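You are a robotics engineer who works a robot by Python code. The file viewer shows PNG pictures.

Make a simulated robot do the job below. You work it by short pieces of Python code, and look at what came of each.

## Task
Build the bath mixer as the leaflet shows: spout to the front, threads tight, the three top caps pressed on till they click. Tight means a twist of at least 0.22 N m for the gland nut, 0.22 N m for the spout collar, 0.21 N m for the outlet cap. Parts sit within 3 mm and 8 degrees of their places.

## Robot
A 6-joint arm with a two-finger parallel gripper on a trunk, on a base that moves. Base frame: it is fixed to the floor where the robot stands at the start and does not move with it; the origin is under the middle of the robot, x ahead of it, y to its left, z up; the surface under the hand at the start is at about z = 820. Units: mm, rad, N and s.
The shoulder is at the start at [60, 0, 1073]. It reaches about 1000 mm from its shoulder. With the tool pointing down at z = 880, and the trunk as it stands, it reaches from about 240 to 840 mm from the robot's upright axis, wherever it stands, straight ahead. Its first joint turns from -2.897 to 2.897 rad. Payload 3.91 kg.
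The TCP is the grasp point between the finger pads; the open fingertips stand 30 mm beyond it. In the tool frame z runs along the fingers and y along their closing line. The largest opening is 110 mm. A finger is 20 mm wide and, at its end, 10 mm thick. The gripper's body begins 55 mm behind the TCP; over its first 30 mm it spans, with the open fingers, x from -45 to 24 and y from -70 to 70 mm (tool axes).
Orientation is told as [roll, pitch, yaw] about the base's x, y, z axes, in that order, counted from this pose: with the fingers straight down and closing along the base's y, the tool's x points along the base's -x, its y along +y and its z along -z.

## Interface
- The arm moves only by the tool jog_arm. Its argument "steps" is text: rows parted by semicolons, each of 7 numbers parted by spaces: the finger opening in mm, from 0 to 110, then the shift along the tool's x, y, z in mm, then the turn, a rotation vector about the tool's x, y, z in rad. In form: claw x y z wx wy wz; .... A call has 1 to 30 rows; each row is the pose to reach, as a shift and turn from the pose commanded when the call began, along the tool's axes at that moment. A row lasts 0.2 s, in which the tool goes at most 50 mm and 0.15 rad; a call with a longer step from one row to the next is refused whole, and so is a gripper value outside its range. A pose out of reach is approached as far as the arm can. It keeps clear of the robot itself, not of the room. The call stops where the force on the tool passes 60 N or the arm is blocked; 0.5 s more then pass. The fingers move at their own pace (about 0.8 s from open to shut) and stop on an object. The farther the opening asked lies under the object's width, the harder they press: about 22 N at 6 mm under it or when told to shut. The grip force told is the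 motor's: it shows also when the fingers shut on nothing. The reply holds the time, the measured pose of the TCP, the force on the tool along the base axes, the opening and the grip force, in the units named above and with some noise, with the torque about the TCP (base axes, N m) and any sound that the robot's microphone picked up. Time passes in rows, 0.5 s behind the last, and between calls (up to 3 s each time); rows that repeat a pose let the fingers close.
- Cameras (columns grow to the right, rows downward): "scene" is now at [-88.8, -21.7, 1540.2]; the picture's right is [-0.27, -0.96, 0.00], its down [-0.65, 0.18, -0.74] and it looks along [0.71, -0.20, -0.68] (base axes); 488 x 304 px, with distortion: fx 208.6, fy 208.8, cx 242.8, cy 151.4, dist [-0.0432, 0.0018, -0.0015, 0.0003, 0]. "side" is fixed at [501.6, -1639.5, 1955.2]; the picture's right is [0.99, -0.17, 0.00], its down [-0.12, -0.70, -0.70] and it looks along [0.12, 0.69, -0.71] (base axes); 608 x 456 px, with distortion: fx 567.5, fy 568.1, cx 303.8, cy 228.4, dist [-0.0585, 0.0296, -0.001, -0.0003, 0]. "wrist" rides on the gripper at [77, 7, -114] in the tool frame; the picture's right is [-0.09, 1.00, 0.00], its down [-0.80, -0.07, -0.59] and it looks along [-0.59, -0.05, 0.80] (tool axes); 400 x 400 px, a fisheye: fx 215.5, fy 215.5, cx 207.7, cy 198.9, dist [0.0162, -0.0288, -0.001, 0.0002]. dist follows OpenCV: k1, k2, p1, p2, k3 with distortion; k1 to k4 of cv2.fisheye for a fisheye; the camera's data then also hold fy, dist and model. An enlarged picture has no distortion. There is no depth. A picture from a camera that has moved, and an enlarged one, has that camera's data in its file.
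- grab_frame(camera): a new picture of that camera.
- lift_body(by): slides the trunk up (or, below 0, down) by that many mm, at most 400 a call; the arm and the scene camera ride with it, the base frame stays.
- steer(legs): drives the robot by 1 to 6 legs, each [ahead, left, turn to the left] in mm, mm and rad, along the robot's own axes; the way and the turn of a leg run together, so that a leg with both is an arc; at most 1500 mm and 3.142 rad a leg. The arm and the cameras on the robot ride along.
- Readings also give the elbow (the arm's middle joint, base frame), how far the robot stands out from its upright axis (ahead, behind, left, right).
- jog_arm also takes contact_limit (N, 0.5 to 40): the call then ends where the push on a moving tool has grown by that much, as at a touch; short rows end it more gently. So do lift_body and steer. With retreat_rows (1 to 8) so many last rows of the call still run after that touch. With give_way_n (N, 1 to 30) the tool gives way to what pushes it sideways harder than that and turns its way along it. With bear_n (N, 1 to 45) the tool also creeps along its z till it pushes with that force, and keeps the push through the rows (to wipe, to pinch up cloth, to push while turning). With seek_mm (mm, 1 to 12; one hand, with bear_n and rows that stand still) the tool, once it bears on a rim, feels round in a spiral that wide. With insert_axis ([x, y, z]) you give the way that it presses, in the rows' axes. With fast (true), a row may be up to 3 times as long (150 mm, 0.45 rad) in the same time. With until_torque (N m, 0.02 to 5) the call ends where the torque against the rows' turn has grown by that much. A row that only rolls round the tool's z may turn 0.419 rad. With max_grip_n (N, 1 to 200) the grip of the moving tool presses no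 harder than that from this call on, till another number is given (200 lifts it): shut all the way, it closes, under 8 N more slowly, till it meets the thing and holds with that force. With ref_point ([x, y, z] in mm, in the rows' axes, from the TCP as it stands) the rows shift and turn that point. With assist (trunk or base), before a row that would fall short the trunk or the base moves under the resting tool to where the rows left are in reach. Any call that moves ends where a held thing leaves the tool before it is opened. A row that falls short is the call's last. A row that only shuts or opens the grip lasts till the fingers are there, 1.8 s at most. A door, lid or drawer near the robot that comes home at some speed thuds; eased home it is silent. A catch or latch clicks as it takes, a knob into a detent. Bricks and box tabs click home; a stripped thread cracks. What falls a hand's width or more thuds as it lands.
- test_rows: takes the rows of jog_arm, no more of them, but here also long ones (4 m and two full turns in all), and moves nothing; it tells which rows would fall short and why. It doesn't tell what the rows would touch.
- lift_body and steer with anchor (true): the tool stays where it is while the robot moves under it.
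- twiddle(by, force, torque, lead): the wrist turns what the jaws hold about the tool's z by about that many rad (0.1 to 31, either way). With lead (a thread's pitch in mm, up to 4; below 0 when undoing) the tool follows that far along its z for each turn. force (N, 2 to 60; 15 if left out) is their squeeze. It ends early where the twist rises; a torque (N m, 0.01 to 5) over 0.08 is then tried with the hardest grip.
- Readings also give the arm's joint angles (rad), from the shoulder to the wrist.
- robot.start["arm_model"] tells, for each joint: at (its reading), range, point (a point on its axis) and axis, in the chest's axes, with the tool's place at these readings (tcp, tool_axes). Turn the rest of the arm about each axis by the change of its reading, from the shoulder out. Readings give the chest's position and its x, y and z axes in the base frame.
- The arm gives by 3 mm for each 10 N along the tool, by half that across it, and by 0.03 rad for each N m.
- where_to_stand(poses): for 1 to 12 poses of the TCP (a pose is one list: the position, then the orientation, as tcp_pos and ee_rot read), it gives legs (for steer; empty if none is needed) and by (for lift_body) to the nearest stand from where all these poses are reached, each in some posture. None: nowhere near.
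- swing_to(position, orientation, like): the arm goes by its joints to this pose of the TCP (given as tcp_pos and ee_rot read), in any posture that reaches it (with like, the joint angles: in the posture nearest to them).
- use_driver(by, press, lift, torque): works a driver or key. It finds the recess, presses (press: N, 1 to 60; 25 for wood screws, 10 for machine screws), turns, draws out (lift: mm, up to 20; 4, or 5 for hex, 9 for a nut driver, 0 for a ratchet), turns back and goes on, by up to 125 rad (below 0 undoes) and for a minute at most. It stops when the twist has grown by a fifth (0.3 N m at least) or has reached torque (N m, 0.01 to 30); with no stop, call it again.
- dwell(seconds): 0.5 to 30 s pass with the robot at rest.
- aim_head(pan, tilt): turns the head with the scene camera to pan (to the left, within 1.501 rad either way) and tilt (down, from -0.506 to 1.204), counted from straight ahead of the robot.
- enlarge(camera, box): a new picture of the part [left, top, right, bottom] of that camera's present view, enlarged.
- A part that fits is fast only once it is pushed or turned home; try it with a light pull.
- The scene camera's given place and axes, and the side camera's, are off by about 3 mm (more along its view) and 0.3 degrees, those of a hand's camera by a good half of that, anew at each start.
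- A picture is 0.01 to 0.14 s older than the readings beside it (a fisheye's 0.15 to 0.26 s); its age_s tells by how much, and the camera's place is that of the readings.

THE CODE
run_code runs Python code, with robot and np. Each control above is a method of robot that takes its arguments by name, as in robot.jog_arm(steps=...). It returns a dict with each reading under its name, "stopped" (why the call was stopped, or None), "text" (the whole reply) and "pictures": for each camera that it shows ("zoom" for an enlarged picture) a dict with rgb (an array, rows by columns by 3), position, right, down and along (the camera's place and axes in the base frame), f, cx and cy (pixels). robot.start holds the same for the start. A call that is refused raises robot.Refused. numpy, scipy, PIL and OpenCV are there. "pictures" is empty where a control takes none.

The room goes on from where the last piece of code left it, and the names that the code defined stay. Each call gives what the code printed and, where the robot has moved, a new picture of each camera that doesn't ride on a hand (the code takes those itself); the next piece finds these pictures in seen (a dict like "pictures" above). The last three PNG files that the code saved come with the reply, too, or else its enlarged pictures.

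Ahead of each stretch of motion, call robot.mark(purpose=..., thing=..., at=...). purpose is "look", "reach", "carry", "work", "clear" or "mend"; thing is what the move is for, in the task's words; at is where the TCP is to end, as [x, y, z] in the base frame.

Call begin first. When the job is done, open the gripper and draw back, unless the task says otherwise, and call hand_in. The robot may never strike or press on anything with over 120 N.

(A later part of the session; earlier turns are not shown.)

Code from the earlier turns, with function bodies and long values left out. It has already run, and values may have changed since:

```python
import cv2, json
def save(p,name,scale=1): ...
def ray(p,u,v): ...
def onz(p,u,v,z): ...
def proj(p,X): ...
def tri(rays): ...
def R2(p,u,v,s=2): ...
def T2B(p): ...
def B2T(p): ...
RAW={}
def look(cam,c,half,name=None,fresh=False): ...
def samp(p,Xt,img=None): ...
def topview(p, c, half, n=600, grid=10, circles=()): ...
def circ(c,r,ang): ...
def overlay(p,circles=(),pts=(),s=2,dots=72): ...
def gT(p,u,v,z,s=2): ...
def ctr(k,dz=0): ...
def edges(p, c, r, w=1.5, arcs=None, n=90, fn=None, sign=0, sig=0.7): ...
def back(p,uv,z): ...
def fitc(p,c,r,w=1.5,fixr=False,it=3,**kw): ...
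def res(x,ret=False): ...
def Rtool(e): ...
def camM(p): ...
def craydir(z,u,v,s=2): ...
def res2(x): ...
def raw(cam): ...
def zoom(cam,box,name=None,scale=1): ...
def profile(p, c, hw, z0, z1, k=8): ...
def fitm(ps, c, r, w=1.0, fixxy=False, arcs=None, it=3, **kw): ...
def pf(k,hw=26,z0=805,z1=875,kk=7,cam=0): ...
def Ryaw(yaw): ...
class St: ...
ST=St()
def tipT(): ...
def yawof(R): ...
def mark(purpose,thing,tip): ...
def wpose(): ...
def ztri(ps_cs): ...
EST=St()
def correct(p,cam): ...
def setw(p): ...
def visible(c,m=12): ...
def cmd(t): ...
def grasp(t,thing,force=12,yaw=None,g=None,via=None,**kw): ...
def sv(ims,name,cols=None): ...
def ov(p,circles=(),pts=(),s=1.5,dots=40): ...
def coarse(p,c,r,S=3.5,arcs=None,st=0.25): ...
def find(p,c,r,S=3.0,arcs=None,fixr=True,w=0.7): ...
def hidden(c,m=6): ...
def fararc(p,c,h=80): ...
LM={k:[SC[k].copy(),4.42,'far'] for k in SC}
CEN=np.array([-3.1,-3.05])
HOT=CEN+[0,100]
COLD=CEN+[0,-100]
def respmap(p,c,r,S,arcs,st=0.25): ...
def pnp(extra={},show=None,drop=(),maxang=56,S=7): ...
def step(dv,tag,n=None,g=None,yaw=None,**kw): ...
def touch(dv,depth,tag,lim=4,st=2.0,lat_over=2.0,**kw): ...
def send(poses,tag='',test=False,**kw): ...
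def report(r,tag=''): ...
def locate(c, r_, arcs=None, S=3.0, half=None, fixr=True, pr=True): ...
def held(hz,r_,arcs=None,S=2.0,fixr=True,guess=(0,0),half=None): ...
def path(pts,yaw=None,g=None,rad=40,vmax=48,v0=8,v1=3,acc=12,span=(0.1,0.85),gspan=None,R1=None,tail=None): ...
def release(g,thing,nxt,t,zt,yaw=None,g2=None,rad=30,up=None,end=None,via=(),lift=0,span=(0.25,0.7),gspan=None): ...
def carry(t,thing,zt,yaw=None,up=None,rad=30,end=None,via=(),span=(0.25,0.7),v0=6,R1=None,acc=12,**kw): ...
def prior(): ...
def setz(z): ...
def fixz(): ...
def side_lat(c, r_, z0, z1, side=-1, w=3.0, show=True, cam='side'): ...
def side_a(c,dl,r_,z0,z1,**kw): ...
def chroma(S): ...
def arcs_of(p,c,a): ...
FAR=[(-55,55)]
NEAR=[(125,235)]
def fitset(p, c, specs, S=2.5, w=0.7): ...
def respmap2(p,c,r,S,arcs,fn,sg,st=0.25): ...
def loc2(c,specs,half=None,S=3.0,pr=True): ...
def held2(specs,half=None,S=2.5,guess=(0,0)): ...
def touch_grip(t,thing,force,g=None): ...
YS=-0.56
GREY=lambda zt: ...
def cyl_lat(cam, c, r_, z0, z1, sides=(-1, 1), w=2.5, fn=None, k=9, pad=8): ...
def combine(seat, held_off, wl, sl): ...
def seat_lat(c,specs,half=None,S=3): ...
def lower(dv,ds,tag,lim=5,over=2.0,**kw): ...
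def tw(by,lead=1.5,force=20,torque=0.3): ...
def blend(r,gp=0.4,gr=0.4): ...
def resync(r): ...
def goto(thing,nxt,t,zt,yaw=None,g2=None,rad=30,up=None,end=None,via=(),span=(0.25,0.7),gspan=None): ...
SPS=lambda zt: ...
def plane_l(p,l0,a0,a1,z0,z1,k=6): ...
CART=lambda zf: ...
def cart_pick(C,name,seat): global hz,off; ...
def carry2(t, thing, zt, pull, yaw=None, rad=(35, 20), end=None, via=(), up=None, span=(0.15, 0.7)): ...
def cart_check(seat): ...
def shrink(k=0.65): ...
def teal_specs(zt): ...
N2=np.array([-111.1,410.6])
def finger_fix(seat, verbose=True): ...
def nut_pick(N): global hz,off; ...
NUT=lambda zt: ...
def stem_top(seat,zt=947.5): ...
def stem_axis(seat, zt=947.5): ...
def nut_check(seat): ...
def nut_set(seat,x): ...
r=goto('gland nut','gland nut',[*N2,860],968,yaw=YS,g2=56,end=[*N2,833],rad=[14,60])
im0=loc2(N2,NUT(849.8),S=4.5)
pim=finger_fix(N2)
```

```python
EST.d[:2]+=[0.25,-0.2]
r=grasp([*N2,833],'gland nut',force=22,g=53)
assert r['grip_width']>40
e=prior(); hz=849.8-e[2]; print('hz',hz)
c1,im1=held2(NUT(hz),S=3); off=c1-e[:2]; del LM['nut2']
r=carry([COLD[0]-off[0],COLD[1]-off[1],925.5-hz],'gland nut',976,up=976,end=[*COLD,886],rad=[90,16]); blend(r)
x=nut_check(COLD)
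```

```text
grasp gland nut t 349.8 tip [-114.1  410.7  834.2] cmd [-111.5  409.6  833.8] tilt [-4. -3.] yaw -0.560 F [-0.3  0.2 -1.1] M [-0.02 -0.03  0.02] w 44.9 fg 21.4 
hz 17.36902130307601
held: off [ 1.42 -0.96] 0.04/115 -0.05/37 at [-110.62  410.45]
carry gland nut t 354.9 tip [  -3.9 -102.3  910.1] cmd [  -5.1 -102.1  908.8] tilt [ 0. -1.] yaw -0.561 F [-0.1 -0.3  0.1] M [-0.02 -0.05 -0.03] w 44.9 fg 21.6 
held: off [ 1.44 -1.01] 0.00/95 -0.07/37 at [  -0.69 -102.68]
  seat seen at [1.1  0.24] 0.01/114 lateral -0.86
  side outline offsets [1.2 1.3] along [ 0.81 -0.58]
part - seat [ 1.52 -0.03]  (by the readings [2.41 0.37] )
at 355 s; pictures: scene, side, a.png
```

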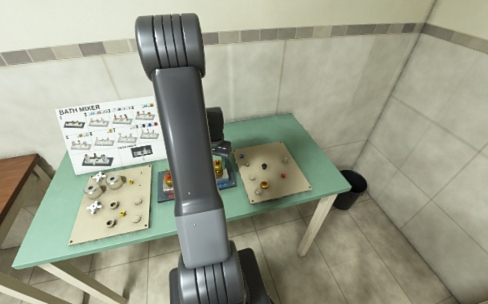

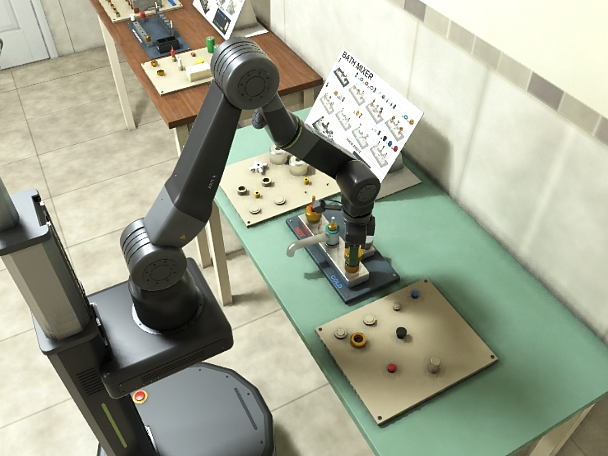

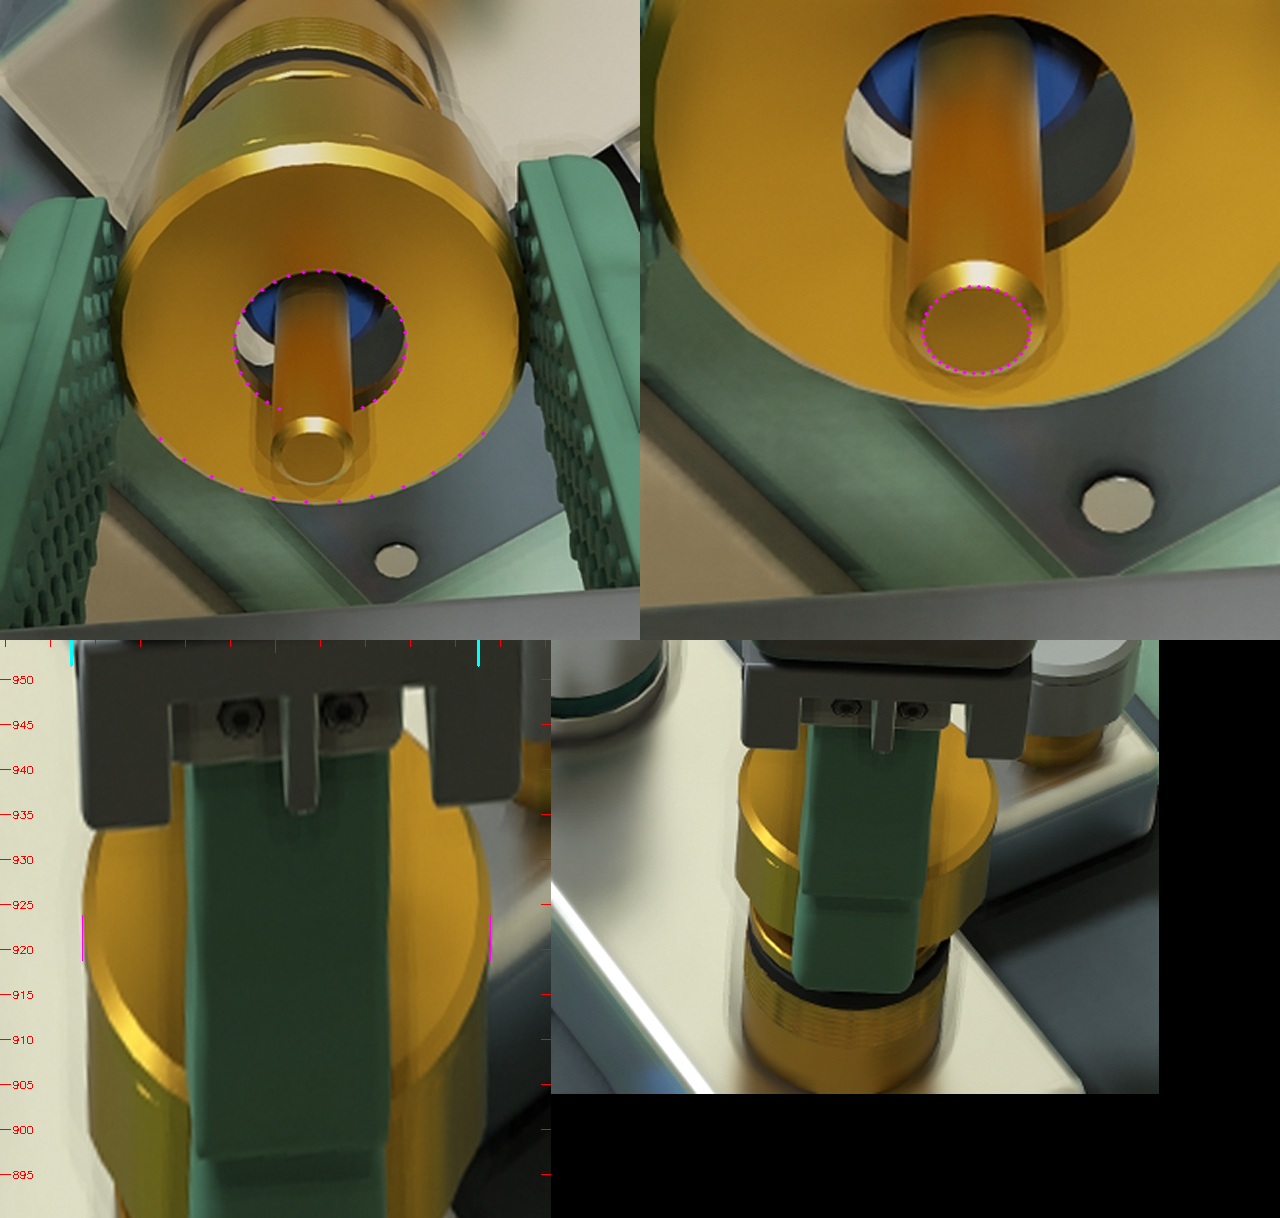

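```python
x=x+np.array([0.1,0.15])
nut_set(COLD,x)
```

```text
set nut on t 358.1 tip [  -7.1 -103.   890.5] cmd [  -5.5 -102.2  889.1] tilt [-0.  1.] yaw -0.561 F [ 0.7 -0.4 -1.3] M [ 0.05  0.05 -0.02] w 44.9 fg 22.2 | STOP: stopped in row 14: the force on the tool changed by as much as was ask
nut top 906.1508853939436
  side outline offsets [-0.05  0.15] along [ 0.81 -0.58]
at 358 s; pictures: scene, side, a.png
```

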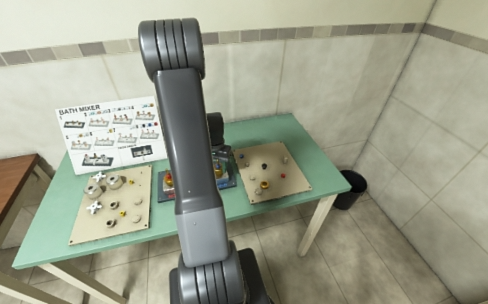

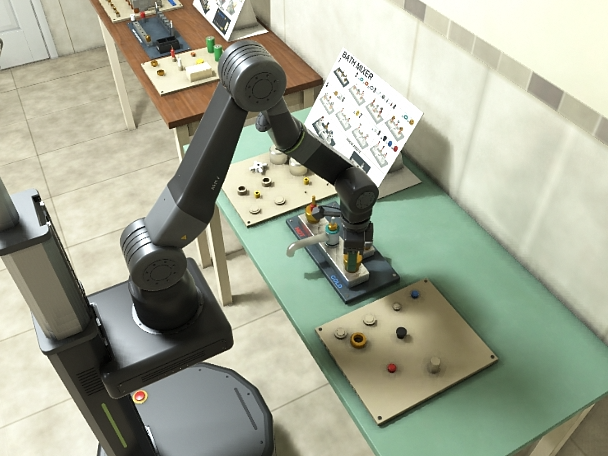

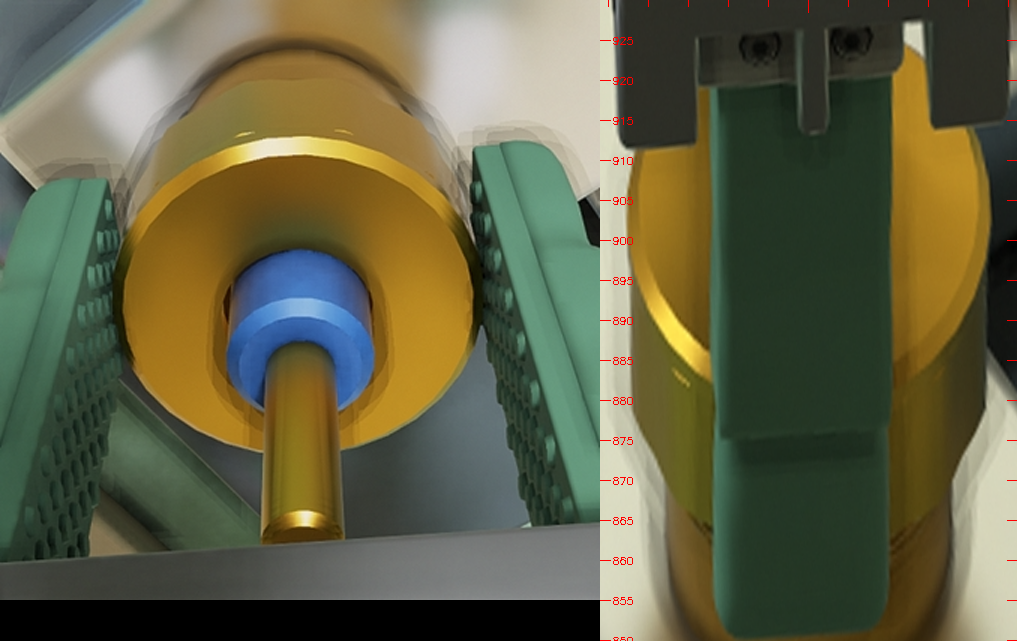

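```python
e=prior(); c1,im1=held2([(hz,9.35,[(120,240)],None,0),(hz-1.5,22.7,[(-70,-25),(25,70)],'gold',-1),(hz,21.0,NEAR,None,0)],S=3.5); off=c1-e[:2]
if np.linalg.norm(off)>3.2: raise SystemExit
fixz(); mark('work','gland nut',[*COLD,882]); p0=tipT()
r=send([(p0,ST.R,51),(p0+[*(off*0.95),0],ST.R,51),(p0+[*(off*0.95),-0.5],ST.R,51)],'recentre',max_grip_n=200)
im2=loc2(COLD,[(903.8,22.7,[(-90,-25),(25,90)],'gold',-1),(905.3,21.0,NEAR,None,0)],S=3.5); pim=finger_fix(COLD)
sv([im1,im2,pim],'a.png')
```

```text
held: off [ 2.12 -1.12] -0.42/40 -0.00/28 0.26/36 at [  -2.9  -103.17]
recentre t 359.8 tip [  -4.2 -104.4  891. ] cmd [  -3.4 -103.2  889. ] tilt [-0.  1.] yaw -0.561 F [-0.1 -0.3  0.2] M [0.   0.01 0.02] w 50.8 fg 0.1 
loc: off [ 0.17 -0.35] 0.31/35 0.07/37 true tip [  -2.29 -103.42  889.1 ]
  side outline offsets [-1.15 -0.55] along [ 0.81 -0.58]
  finger fix 0.85 -> true tip [  -2.97 -102.92  890.06]
at 360 s; pictures: scene, side, a.png
```

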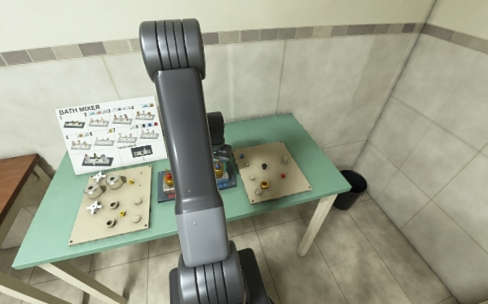

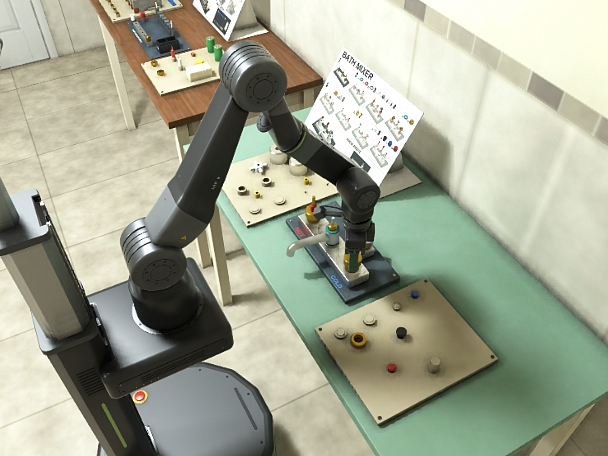

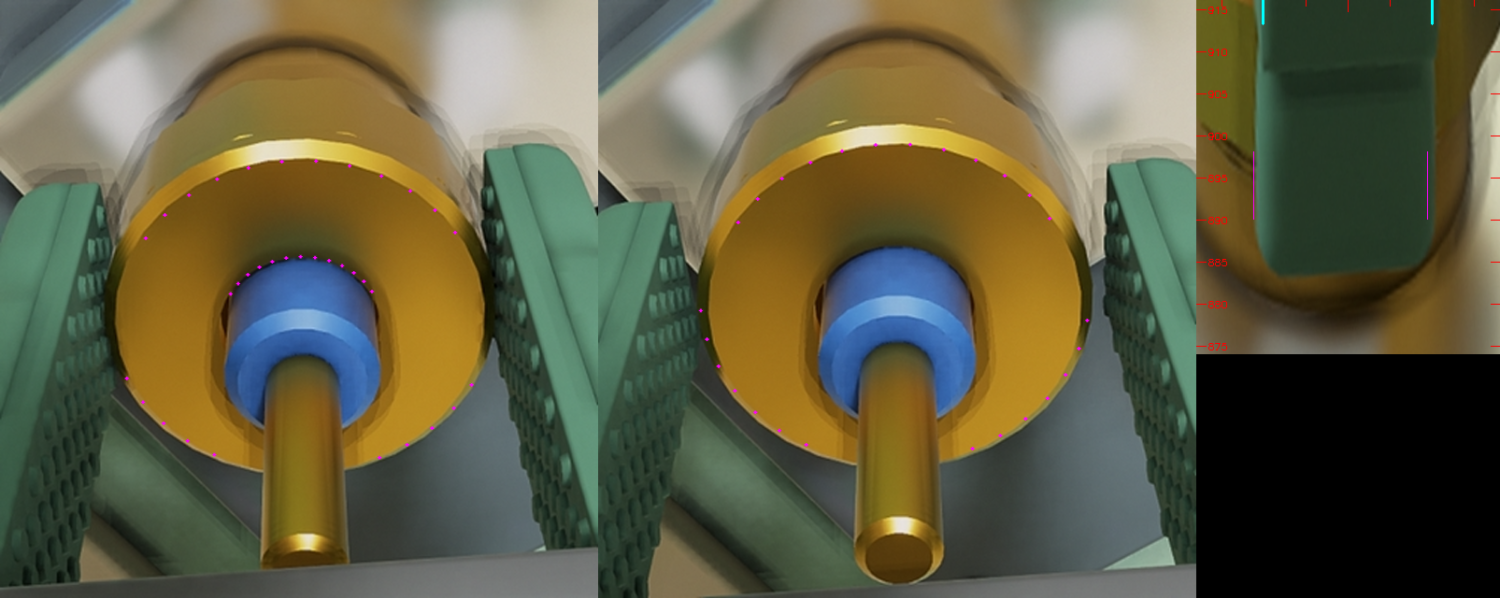

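```python
r=tw(31)
z=look('side',[*COLD,905],48,fresh=True); im=profile(z,COLD,28,850,955,7)
sv([im,ov(look('wrist',[*COLD,905],40,fresh=True),s=1.5)],'a.png')
```

```text
twiddle t 428.4 tip [  -4.9 -104.2  886.2] cmd [  -3.3 -103.9  885.1] tilt [-14. -13.] yaw -2.664 F [0.3 0.4 0.1] M [-0.    0.02 -0.01] w 68.0 fg 0.0 
   > mean force: [0.16, -0.16, -0.41]
   > fingers rolled: 20.944
   > strokes: 8
at 428 s; pictures: scene, side, a.png
```

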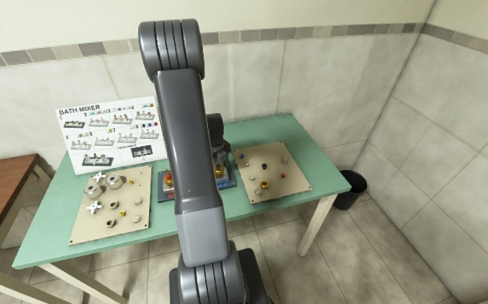

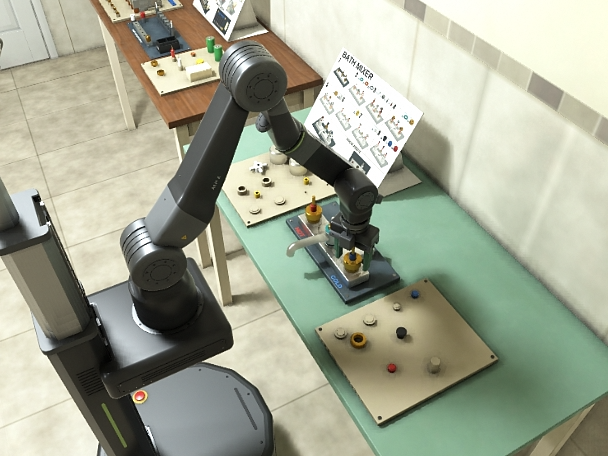

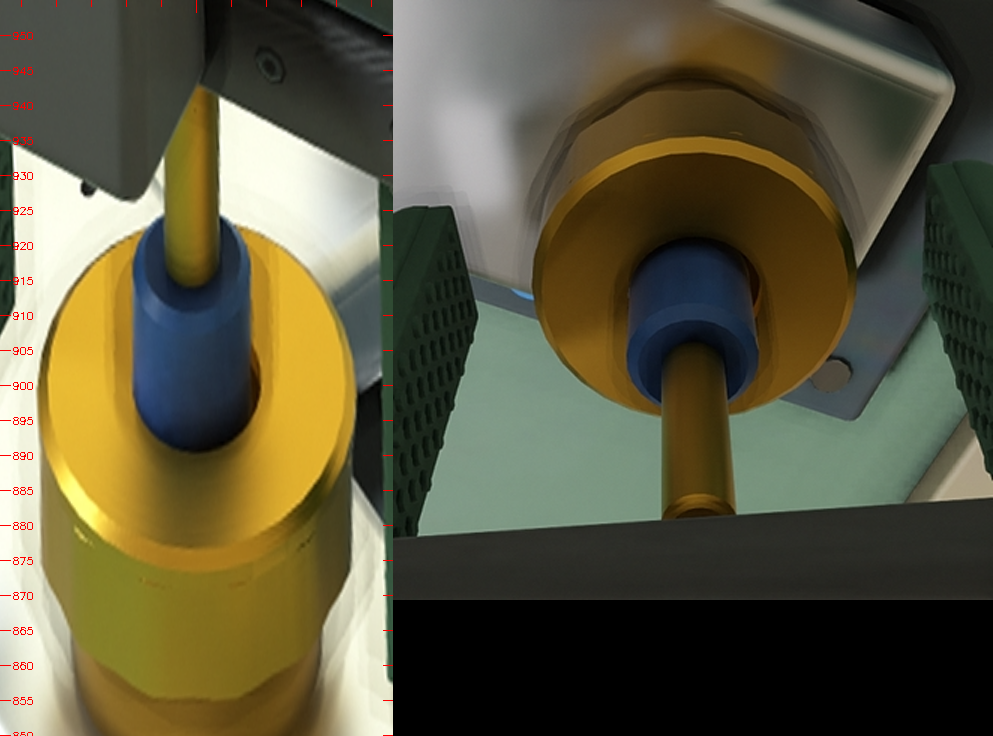

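```python
r=tw(12)
assert r['stopped'] and 'torque asked' in r['stopped']
CO=np.array([-92.5,-280.0])
r=goto('gland nut','spout collar',[*CO,854],965,yaw=YS,g2=47,end=[*CO,832],rad=[14,45]); blend(r,0.6,0.6)
COL=lambda zt:[(zt,11.45,None,None,0),(zt-1.3,18.0,FAR,'gold',-1)]
im0=loc2(CO,COL(844.0),S=4.5)
pim=finger_fix(CO)
sv([im0,pim,profile(look('side',[*COLD,905],48),COLD,28,850,955,6)],'a.png')
```

```text
twiddle t 459.7 tip [  -4.7 -104.   886.1] cmd [  -3.1 -103.7  885. ] tilt [ -6. -11.] yaw 0.280 F [-0.5 -0.7  0.4] M [ 0.03  0.04 -0.01] w 68.0 fg 0.1 | STOP: the twist at the wrist rose to the torque asked for
   > mean force: [0.08, -0.25, -0.36]
   > fingers rolled: 4.189
   > strokes: 4
   > stopped: the twist at the wrist rose to the torque asked for
to spout collar t 463.7 tip [ -94.3 -279.9  857.7] cmd [ -93.1 -280.   854.7] tilt [ 3. -1.] yaw -0.558 F [ 0.3 -0.5 -0.6] M [0.03 0.02 0.  ] w 47.8 fg 0.0 
loc: off [0.21 0.45] 0.14/88 0.16/35 true tip [ -92.57 -279.68  856.03]
  side outline offsets [-1.  -0.5] along [ 0.79 -0.62]
  finger fix 0.75 -> true tip [ -93.17 -279.24  856.87]
at 464 s; pictures: scene, side, a.png
```

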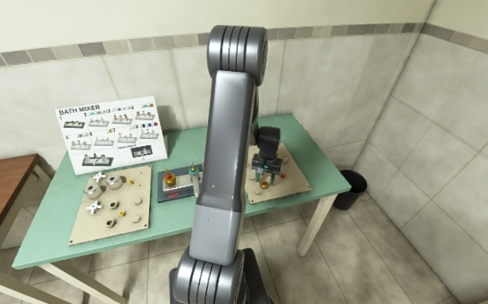

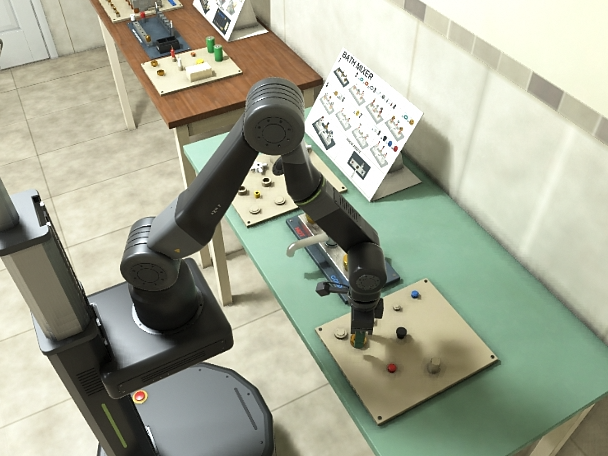

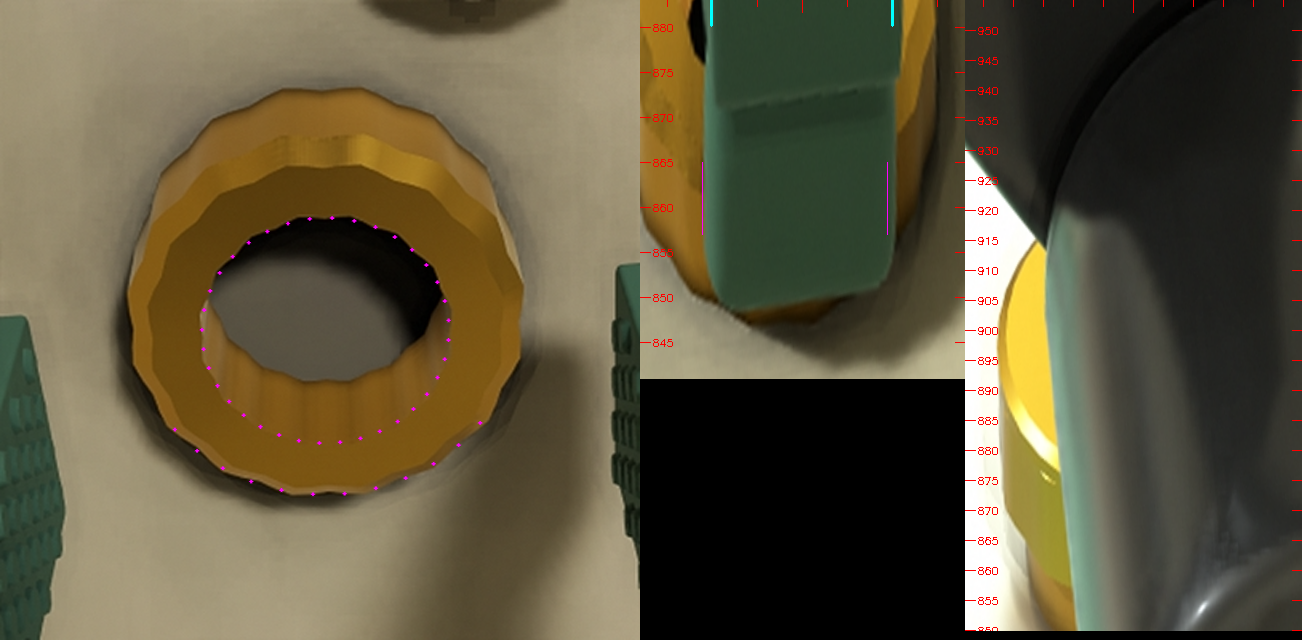

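```python
EST.d+=[0.3,-0.2,-0.6]
r=grasp([*CO,832.8],'spout collar',force=22,g=44)
assert r['grip_width']>30
e=prior(); hz=844.0-e[2]; print('hz',hz)
c1,im1=held2(COL(hz),S=3); off=c1-e[:2]
r=carry([CEN[0]-off[0],CEN[1]-off[1],935.5+14-hz],'spout collar',985,up=960,end=[*CEN,921],rad=[55,20]); blend(r)
e=prior(); c1,im2=held2([(hz,11.55,[(30,330)],None,0),(hz-1.3,18.1,FAR,'gold',-1)],S=3); off=c1-e[:2]
wl=seat_lat(CEN,[(955.6,3.05,None,None,0)],half=18,S=3.5); sl=cyl_lat('side',CEN,18,e[2]+hz-8,e[2]+hz-2,w=4); x=combine(CEN,off,wl,sl)
sv([im2,wl[2],sl[2],ov(look('side',[*CEN,930],40),s=1)],'a.png',2)
```

```text
grasp spout collar t 465.8 tip [ -93.5 -280.2  833.2] cmd [ -92.5 -280.3  832.4] tilt [-3.  2.] yaw -0.559 F [ 0.2 -0.1  0.3] M [-0.02  0.02 -0.01] w 35.6 fg 22.0 
hz 12.391889740143483
held: off [-1.03  0.6 ] 0.12/98 0.07/29 at [ -92.48 -279.18]
carry spout collar t 470.1 tip [ -3.5  -3.4 937.8] cmd [ -2.7  -3.6 937.8] tilt [-3.  2.] yaw -0.559 F [-0.2 -0.   0.2] M [ 0.    0.   -0.01] w 35.6 fg 21.3 
held: off [-0.87  0.58] -0.00/98 -0.18/23 at [-2.39 -2.24]
  seat seen at [ 0.8 -2.1] 0.18/99 lateral 1.18
  side outline offsets [-0.95 -0.7 ] along [ 0.85 -0.53]
part - seat [0.55 2.42]  (by the readings [0.71 0.81] )
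at 470 s; pictures: scene, side, a.png
```

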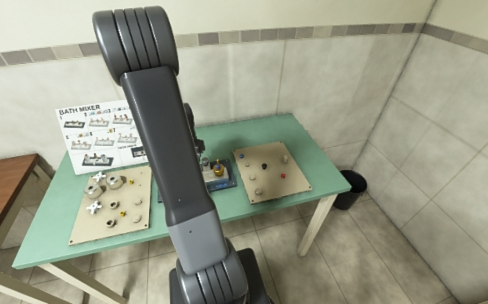

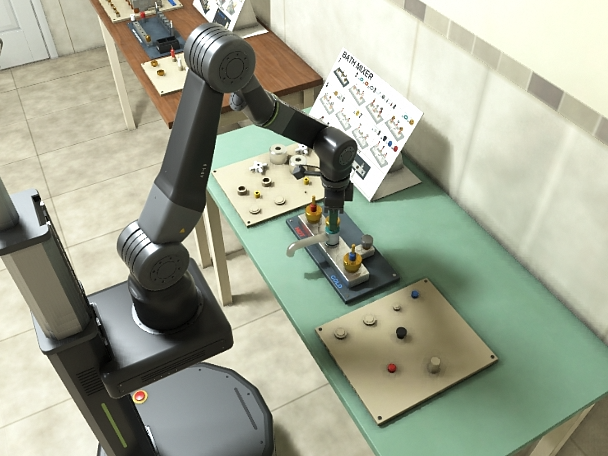

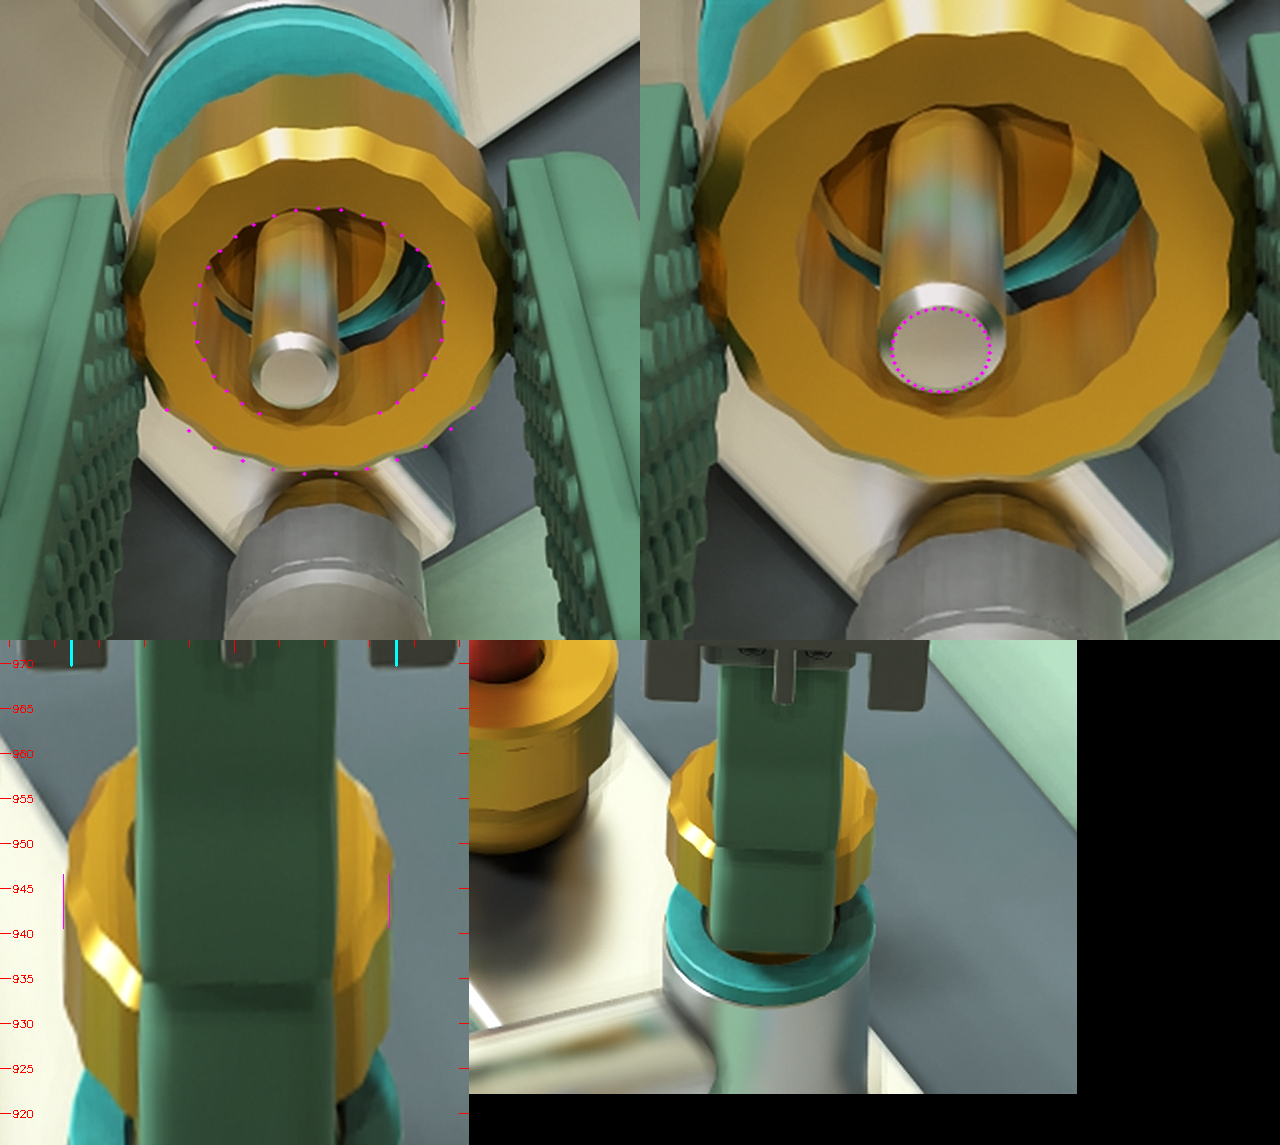

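```python
LM.pop('collar',None)
r=lower(-x*0.95,[0.5,1.2,2,3,4.2,5.6,7,8.5,10,11.5,13,14.5,16,17.5],'set collar on',lim=6,over=1.2)
e=prior(); print('collar top',e[2]+hz)
c1,im2=held2([(hz,11.55,[(50,310)],None,0),(hz-1.3,18.1,[(-70,-20),(20,70)],'gold',-1)],S=3); off=c1-e[:2]
wl=seat_lat(CEN,[(955.6,3.05,None,None,0)],half=18,S=3.5); sl=cyl_lat('side',CEN,18,e[2]+hz-8,e[2]+hz-2,w=4); x=combine(CEN,off,wl,sl)
sv([im2,profile(look('side',[*CEN,925],36),CEN,26,885,960,8)],'a.png')
```

```text
set collar on t 472.7 tip [ -5.3  -3.6 927.9] cmd [ -2.9  -5.7 926.6] tilt [-2.  1.] yaw -0.559 F [ 0.6  1.8 -0.4] M [ 0.05 -0.04 -0.01] w 35.1 fg 21.8 | STOP: stopped in row 11: the force on the tool changed by as much as was ask
collar top 938.6870003134325
held: off [-1.15  0.77] -0.02/87 -0.26/29 at [-3.93 -2.48]
  seat seen at [ 0.08 -0.2 ] 0.15/99 lateral 0.11
  side outline offsets [-0.3 -0. ] along [ 0.85 -0.53]
part - seat [-0.08  0.16]  (by the readings [-0.83  0.57] )
at 473 s; pictures: scene, side, a.png
```

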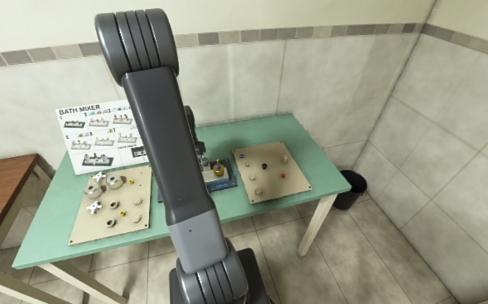

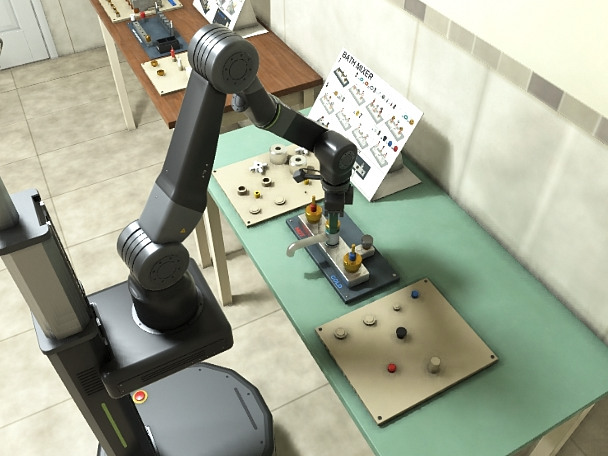

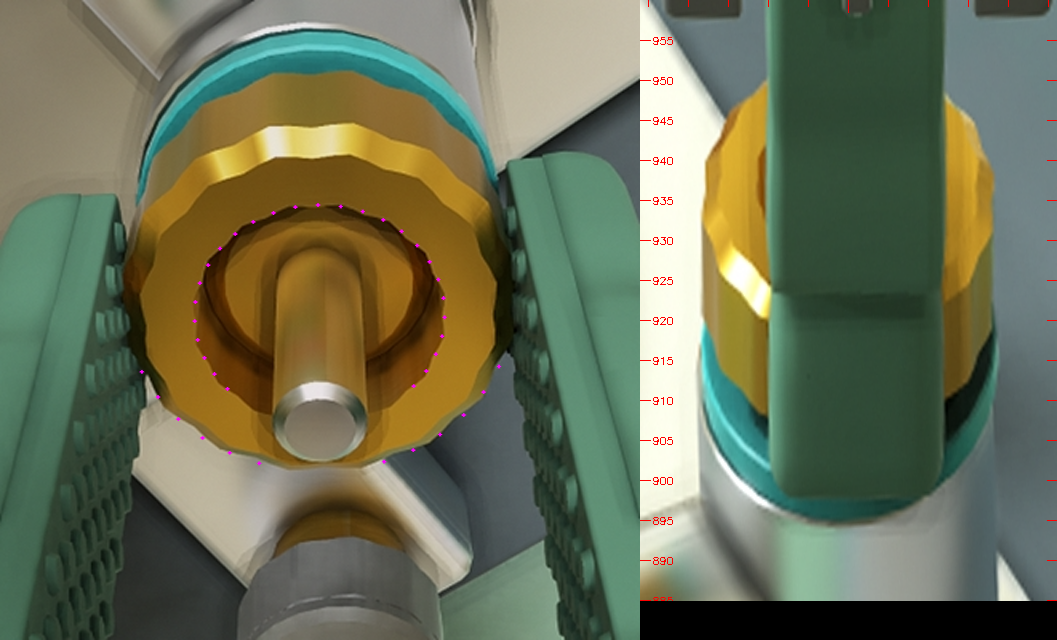

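```python
fixz(); mark('work','spout collar',[*CEN,921]); p0=tipT()
dv=np.array([-0.95,0.65+0.25])
r=send([(p0,ST.R,41.5),(p0+[*dv,0.3],ST.R,41.5),(p0+[*dv,0.3],ST.R,41.5)],'recentre',max_grip_n=200)
im2=loc2(CEN,[(955.6,3.05,None,None,0)],half=30,S=3.5); pim=finger_fix(CEN)
err=RAW['wrist']['tip'][:2]-CEN
if np.linalg.norm(err)<1.2:
    r=tw(31)
z=look('side',[*CEN,915],50,fresh=True); im=profile(z,CEN,28,860,965,7)
sv([im2,im,ov(look('side',[-45,-3,905],90),s=1)],'a.png')
```

```text
recentre t 473.9 tip [ -6.8  -4.5 927.6] cmd [ -3.8  -4.8 927.2] tilt [-1.  2.] yaw -0.559 F [ 0.2  0.2 -0.1] M [0.01 0.02 0.02] w 41.4 fg 0.1 
loc: off [-1.42  1.08] 0.16/99 true tip [ -3.18  -5.04 926.26]
  side outline offsets [-1.3 -0.8] along [ 0.84 -0.54]
  finger fix 1.05 -> true tip [ -4.04  -4.43 927.45]
at 474 s; pictures: scene, side, a.png
```

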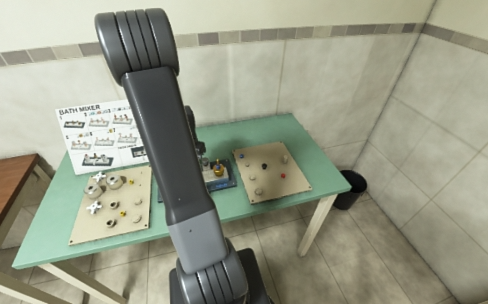

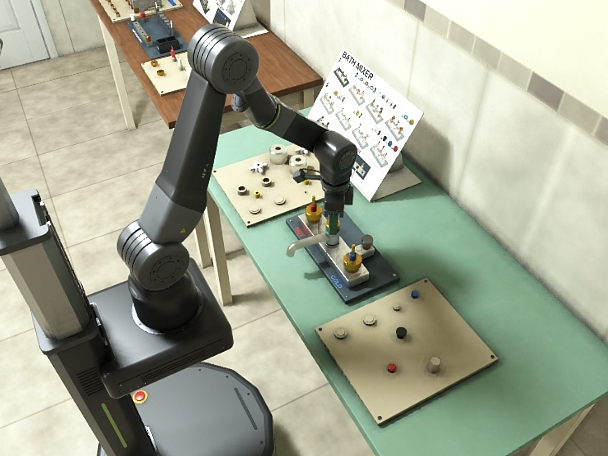

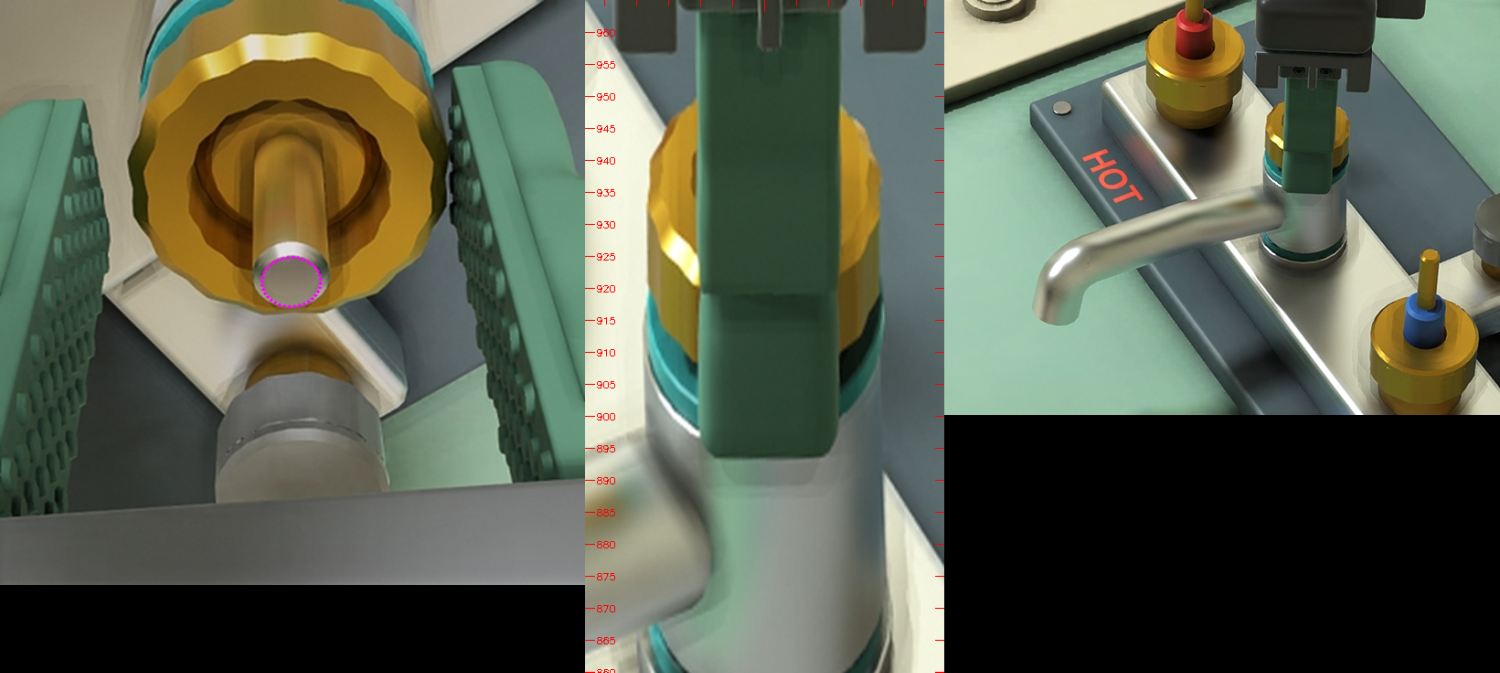

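```python
p0=tipT(); r=send([(p0+[0.6,1.4,0],ST.R,41.5),(p0+[0.6,1.4,0],ST.R,41.5)],'recentre')
im2=loc2(CEN,[(955.6,3.05,None,None,0)],half=30,S=3.5); pim=finger_fix(CEN)
err=RAW['wrist']['tip'][:2]-CEN
if np.linalg.norm(err)<1.4:
    r=tw(31)
z=look('side',[*CEN,915],50,fresh=True); im=profile(z,CEN,28,860,965,7)
sv([im2,im,ov(look('side',[-45,-3,905],90),s=1)],'a.png')
```

```text
recentre t 474.4 tip [ -4.3  -4.3 929.8] cmd [ -3.2  -3.4 927.2] tilt [-1.  2.] yaw -0.559 F [-0.1  0.7 -0.3] M [-0.08  0.03 -0.01] w 41.4 fg 0.0 
loc: off [ 2.34 -0.62] 0.18/97 true tip [ -4.71  -3.12 927.91]
  side outline offsets [0.05 0.6 ] along [ 0.85 -0.53]
  finger fix -0.33 -> true tip [ -4.44  -3.31 927.54]
twiddle t 542.4 tip [ -5.   -4.3 923. ] cmd [ -3.4  -4.  921.9] tilt [ 1. -3.] yaw -2.489 F [-0.4  0.6  0.5] M [-0.02 -0.02  0.01] w 53.9 fg 0.2 
   > mean force: [0.08, 0.18, -0.36]
   > fingers rolled: 20.769
   > strokes: 8
at 542 s; pictures: scene, side, a.png
```

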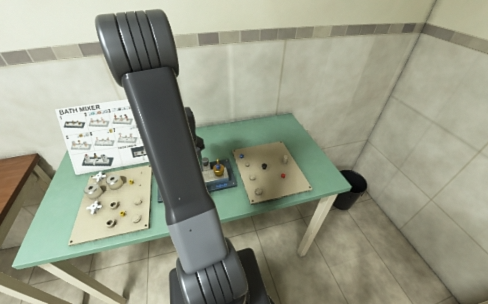

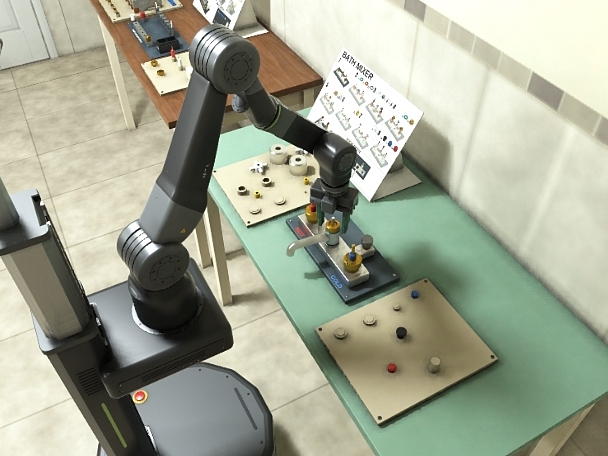

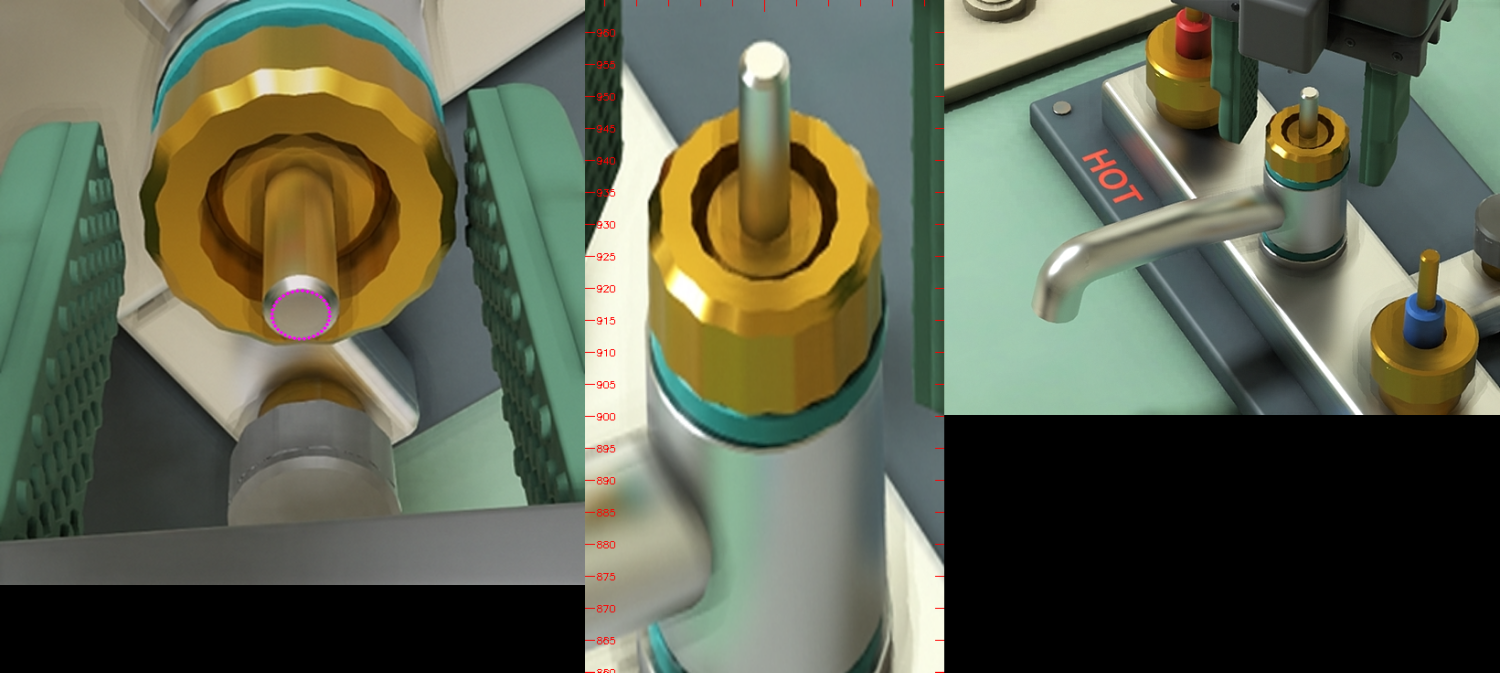

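```python
r=tw(12)
z=look('side',[*CEN,915],50,fresh=True); im=profile(z,CEN,28,860,965,7)
sv([im,ov(look('side',[-45,-3,905],90),s=1)],'a.png')
```

```text
twiddle t 573.5 tip [ -4.1  -4.4 922. ] cmd [ -2.5  -4.1 920.9] tilt [ 2. -1.] yaw 0.164 F [-0.  -0.7 -0.8] M [ 0.02 -0.01 -0.03] w 54.1 fg 0.1 | STOP: the twist at the wrist rose to the torque asked for
   > mean force: [0.14, 0.01, -0.37]
   > fingers rolled: 4.52
   > strokes: 4
   > stopped: the twist at the wrist rose to the torque asked for
at 574 s; pictures: scene, side, a.png
```

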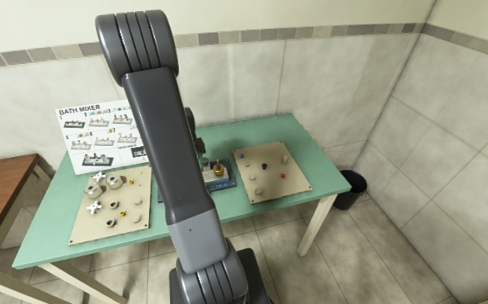

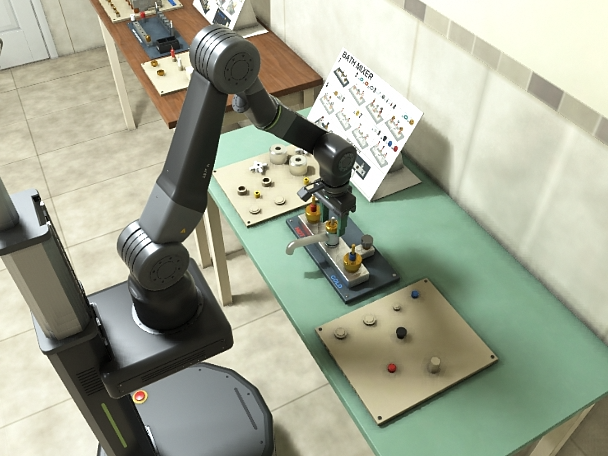

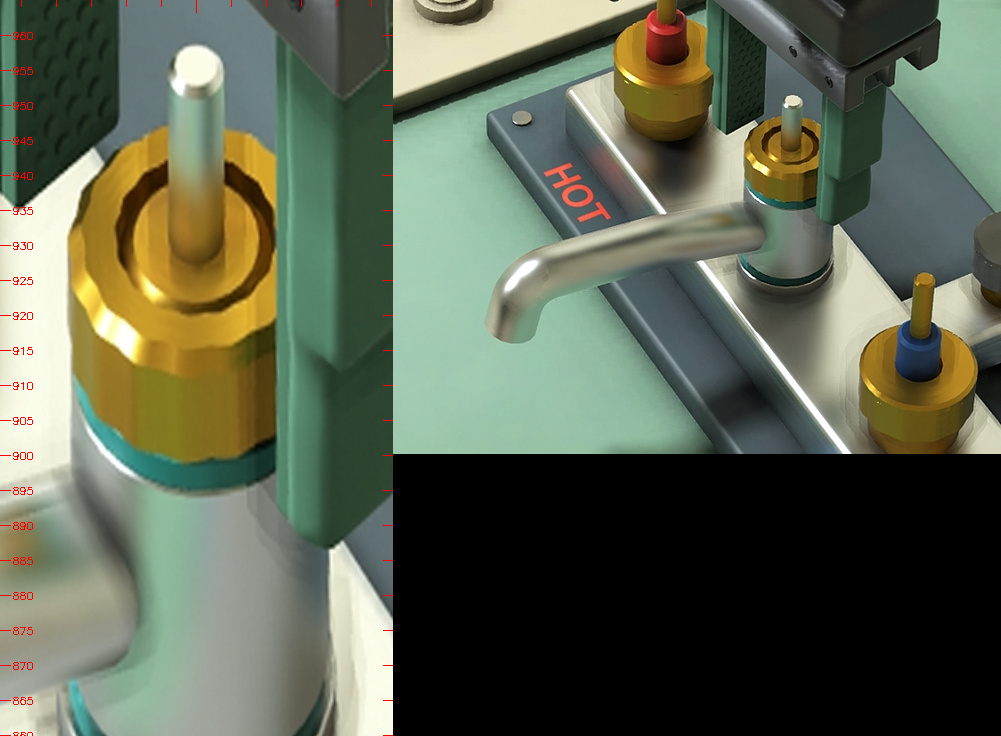

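```python
im=loc2(CEN,[(955.6,3.05,None,None,0)],half=30,S=3.5)
zw=look('wrist',[-65,-3,903],90)
t=topview(zw,[-60,CEN[1],902],85,n=760); cv2.line(t,(380,0),(380,760),(255,0,255),1)
sv([t],'a.png')
```

```text
loc: off [ 1.45 -0.66] 0.14/109 true tip [ -3.47  -2.91 920.37]
at 574 s; pictures: a.png
```

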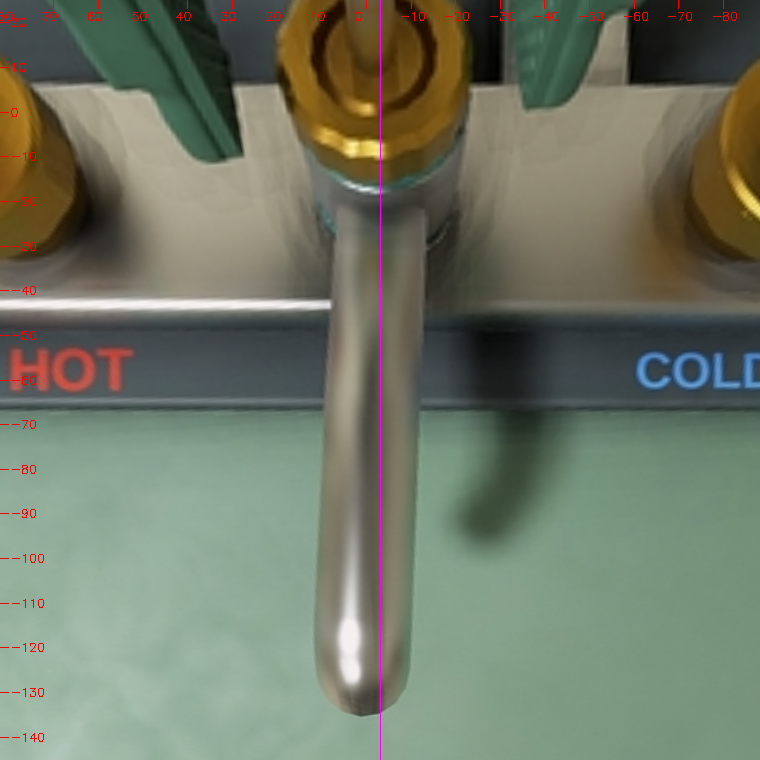

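```python
S2=np.array([76.3,338.0]);S1=np.array([46.8,417.2])
r=goto('spout collar','shroud',[*S2,882],972,yaw=YS,g2=67,end=[*S2,850],rad=[12,50]); blend(r,0.6,0.6)
SH=lambda zt:[(zt,9.25,None,None,0)]
im0=loc2(S2,SH(873.3),S=4.5,half=36)
sv([im0,ov(look('side',[*S2,865],60),s=1)],'a.png')
```

```text
to shroud t 577.5 tip [ 72.1 339.  885.1] cmd [ 75.7 338.  882.7] tilt [-2. -1.] yaw -0.557 F [0.6 0.1 0.1] M [0.02 0.   0.01] w 66.4 fg 0.0 
loc: off [-0.1  -0.86] 0.12/120 true tip [ 74.4  340.6  883.31]
at 578 s; pictures: scene, side, a.png
```

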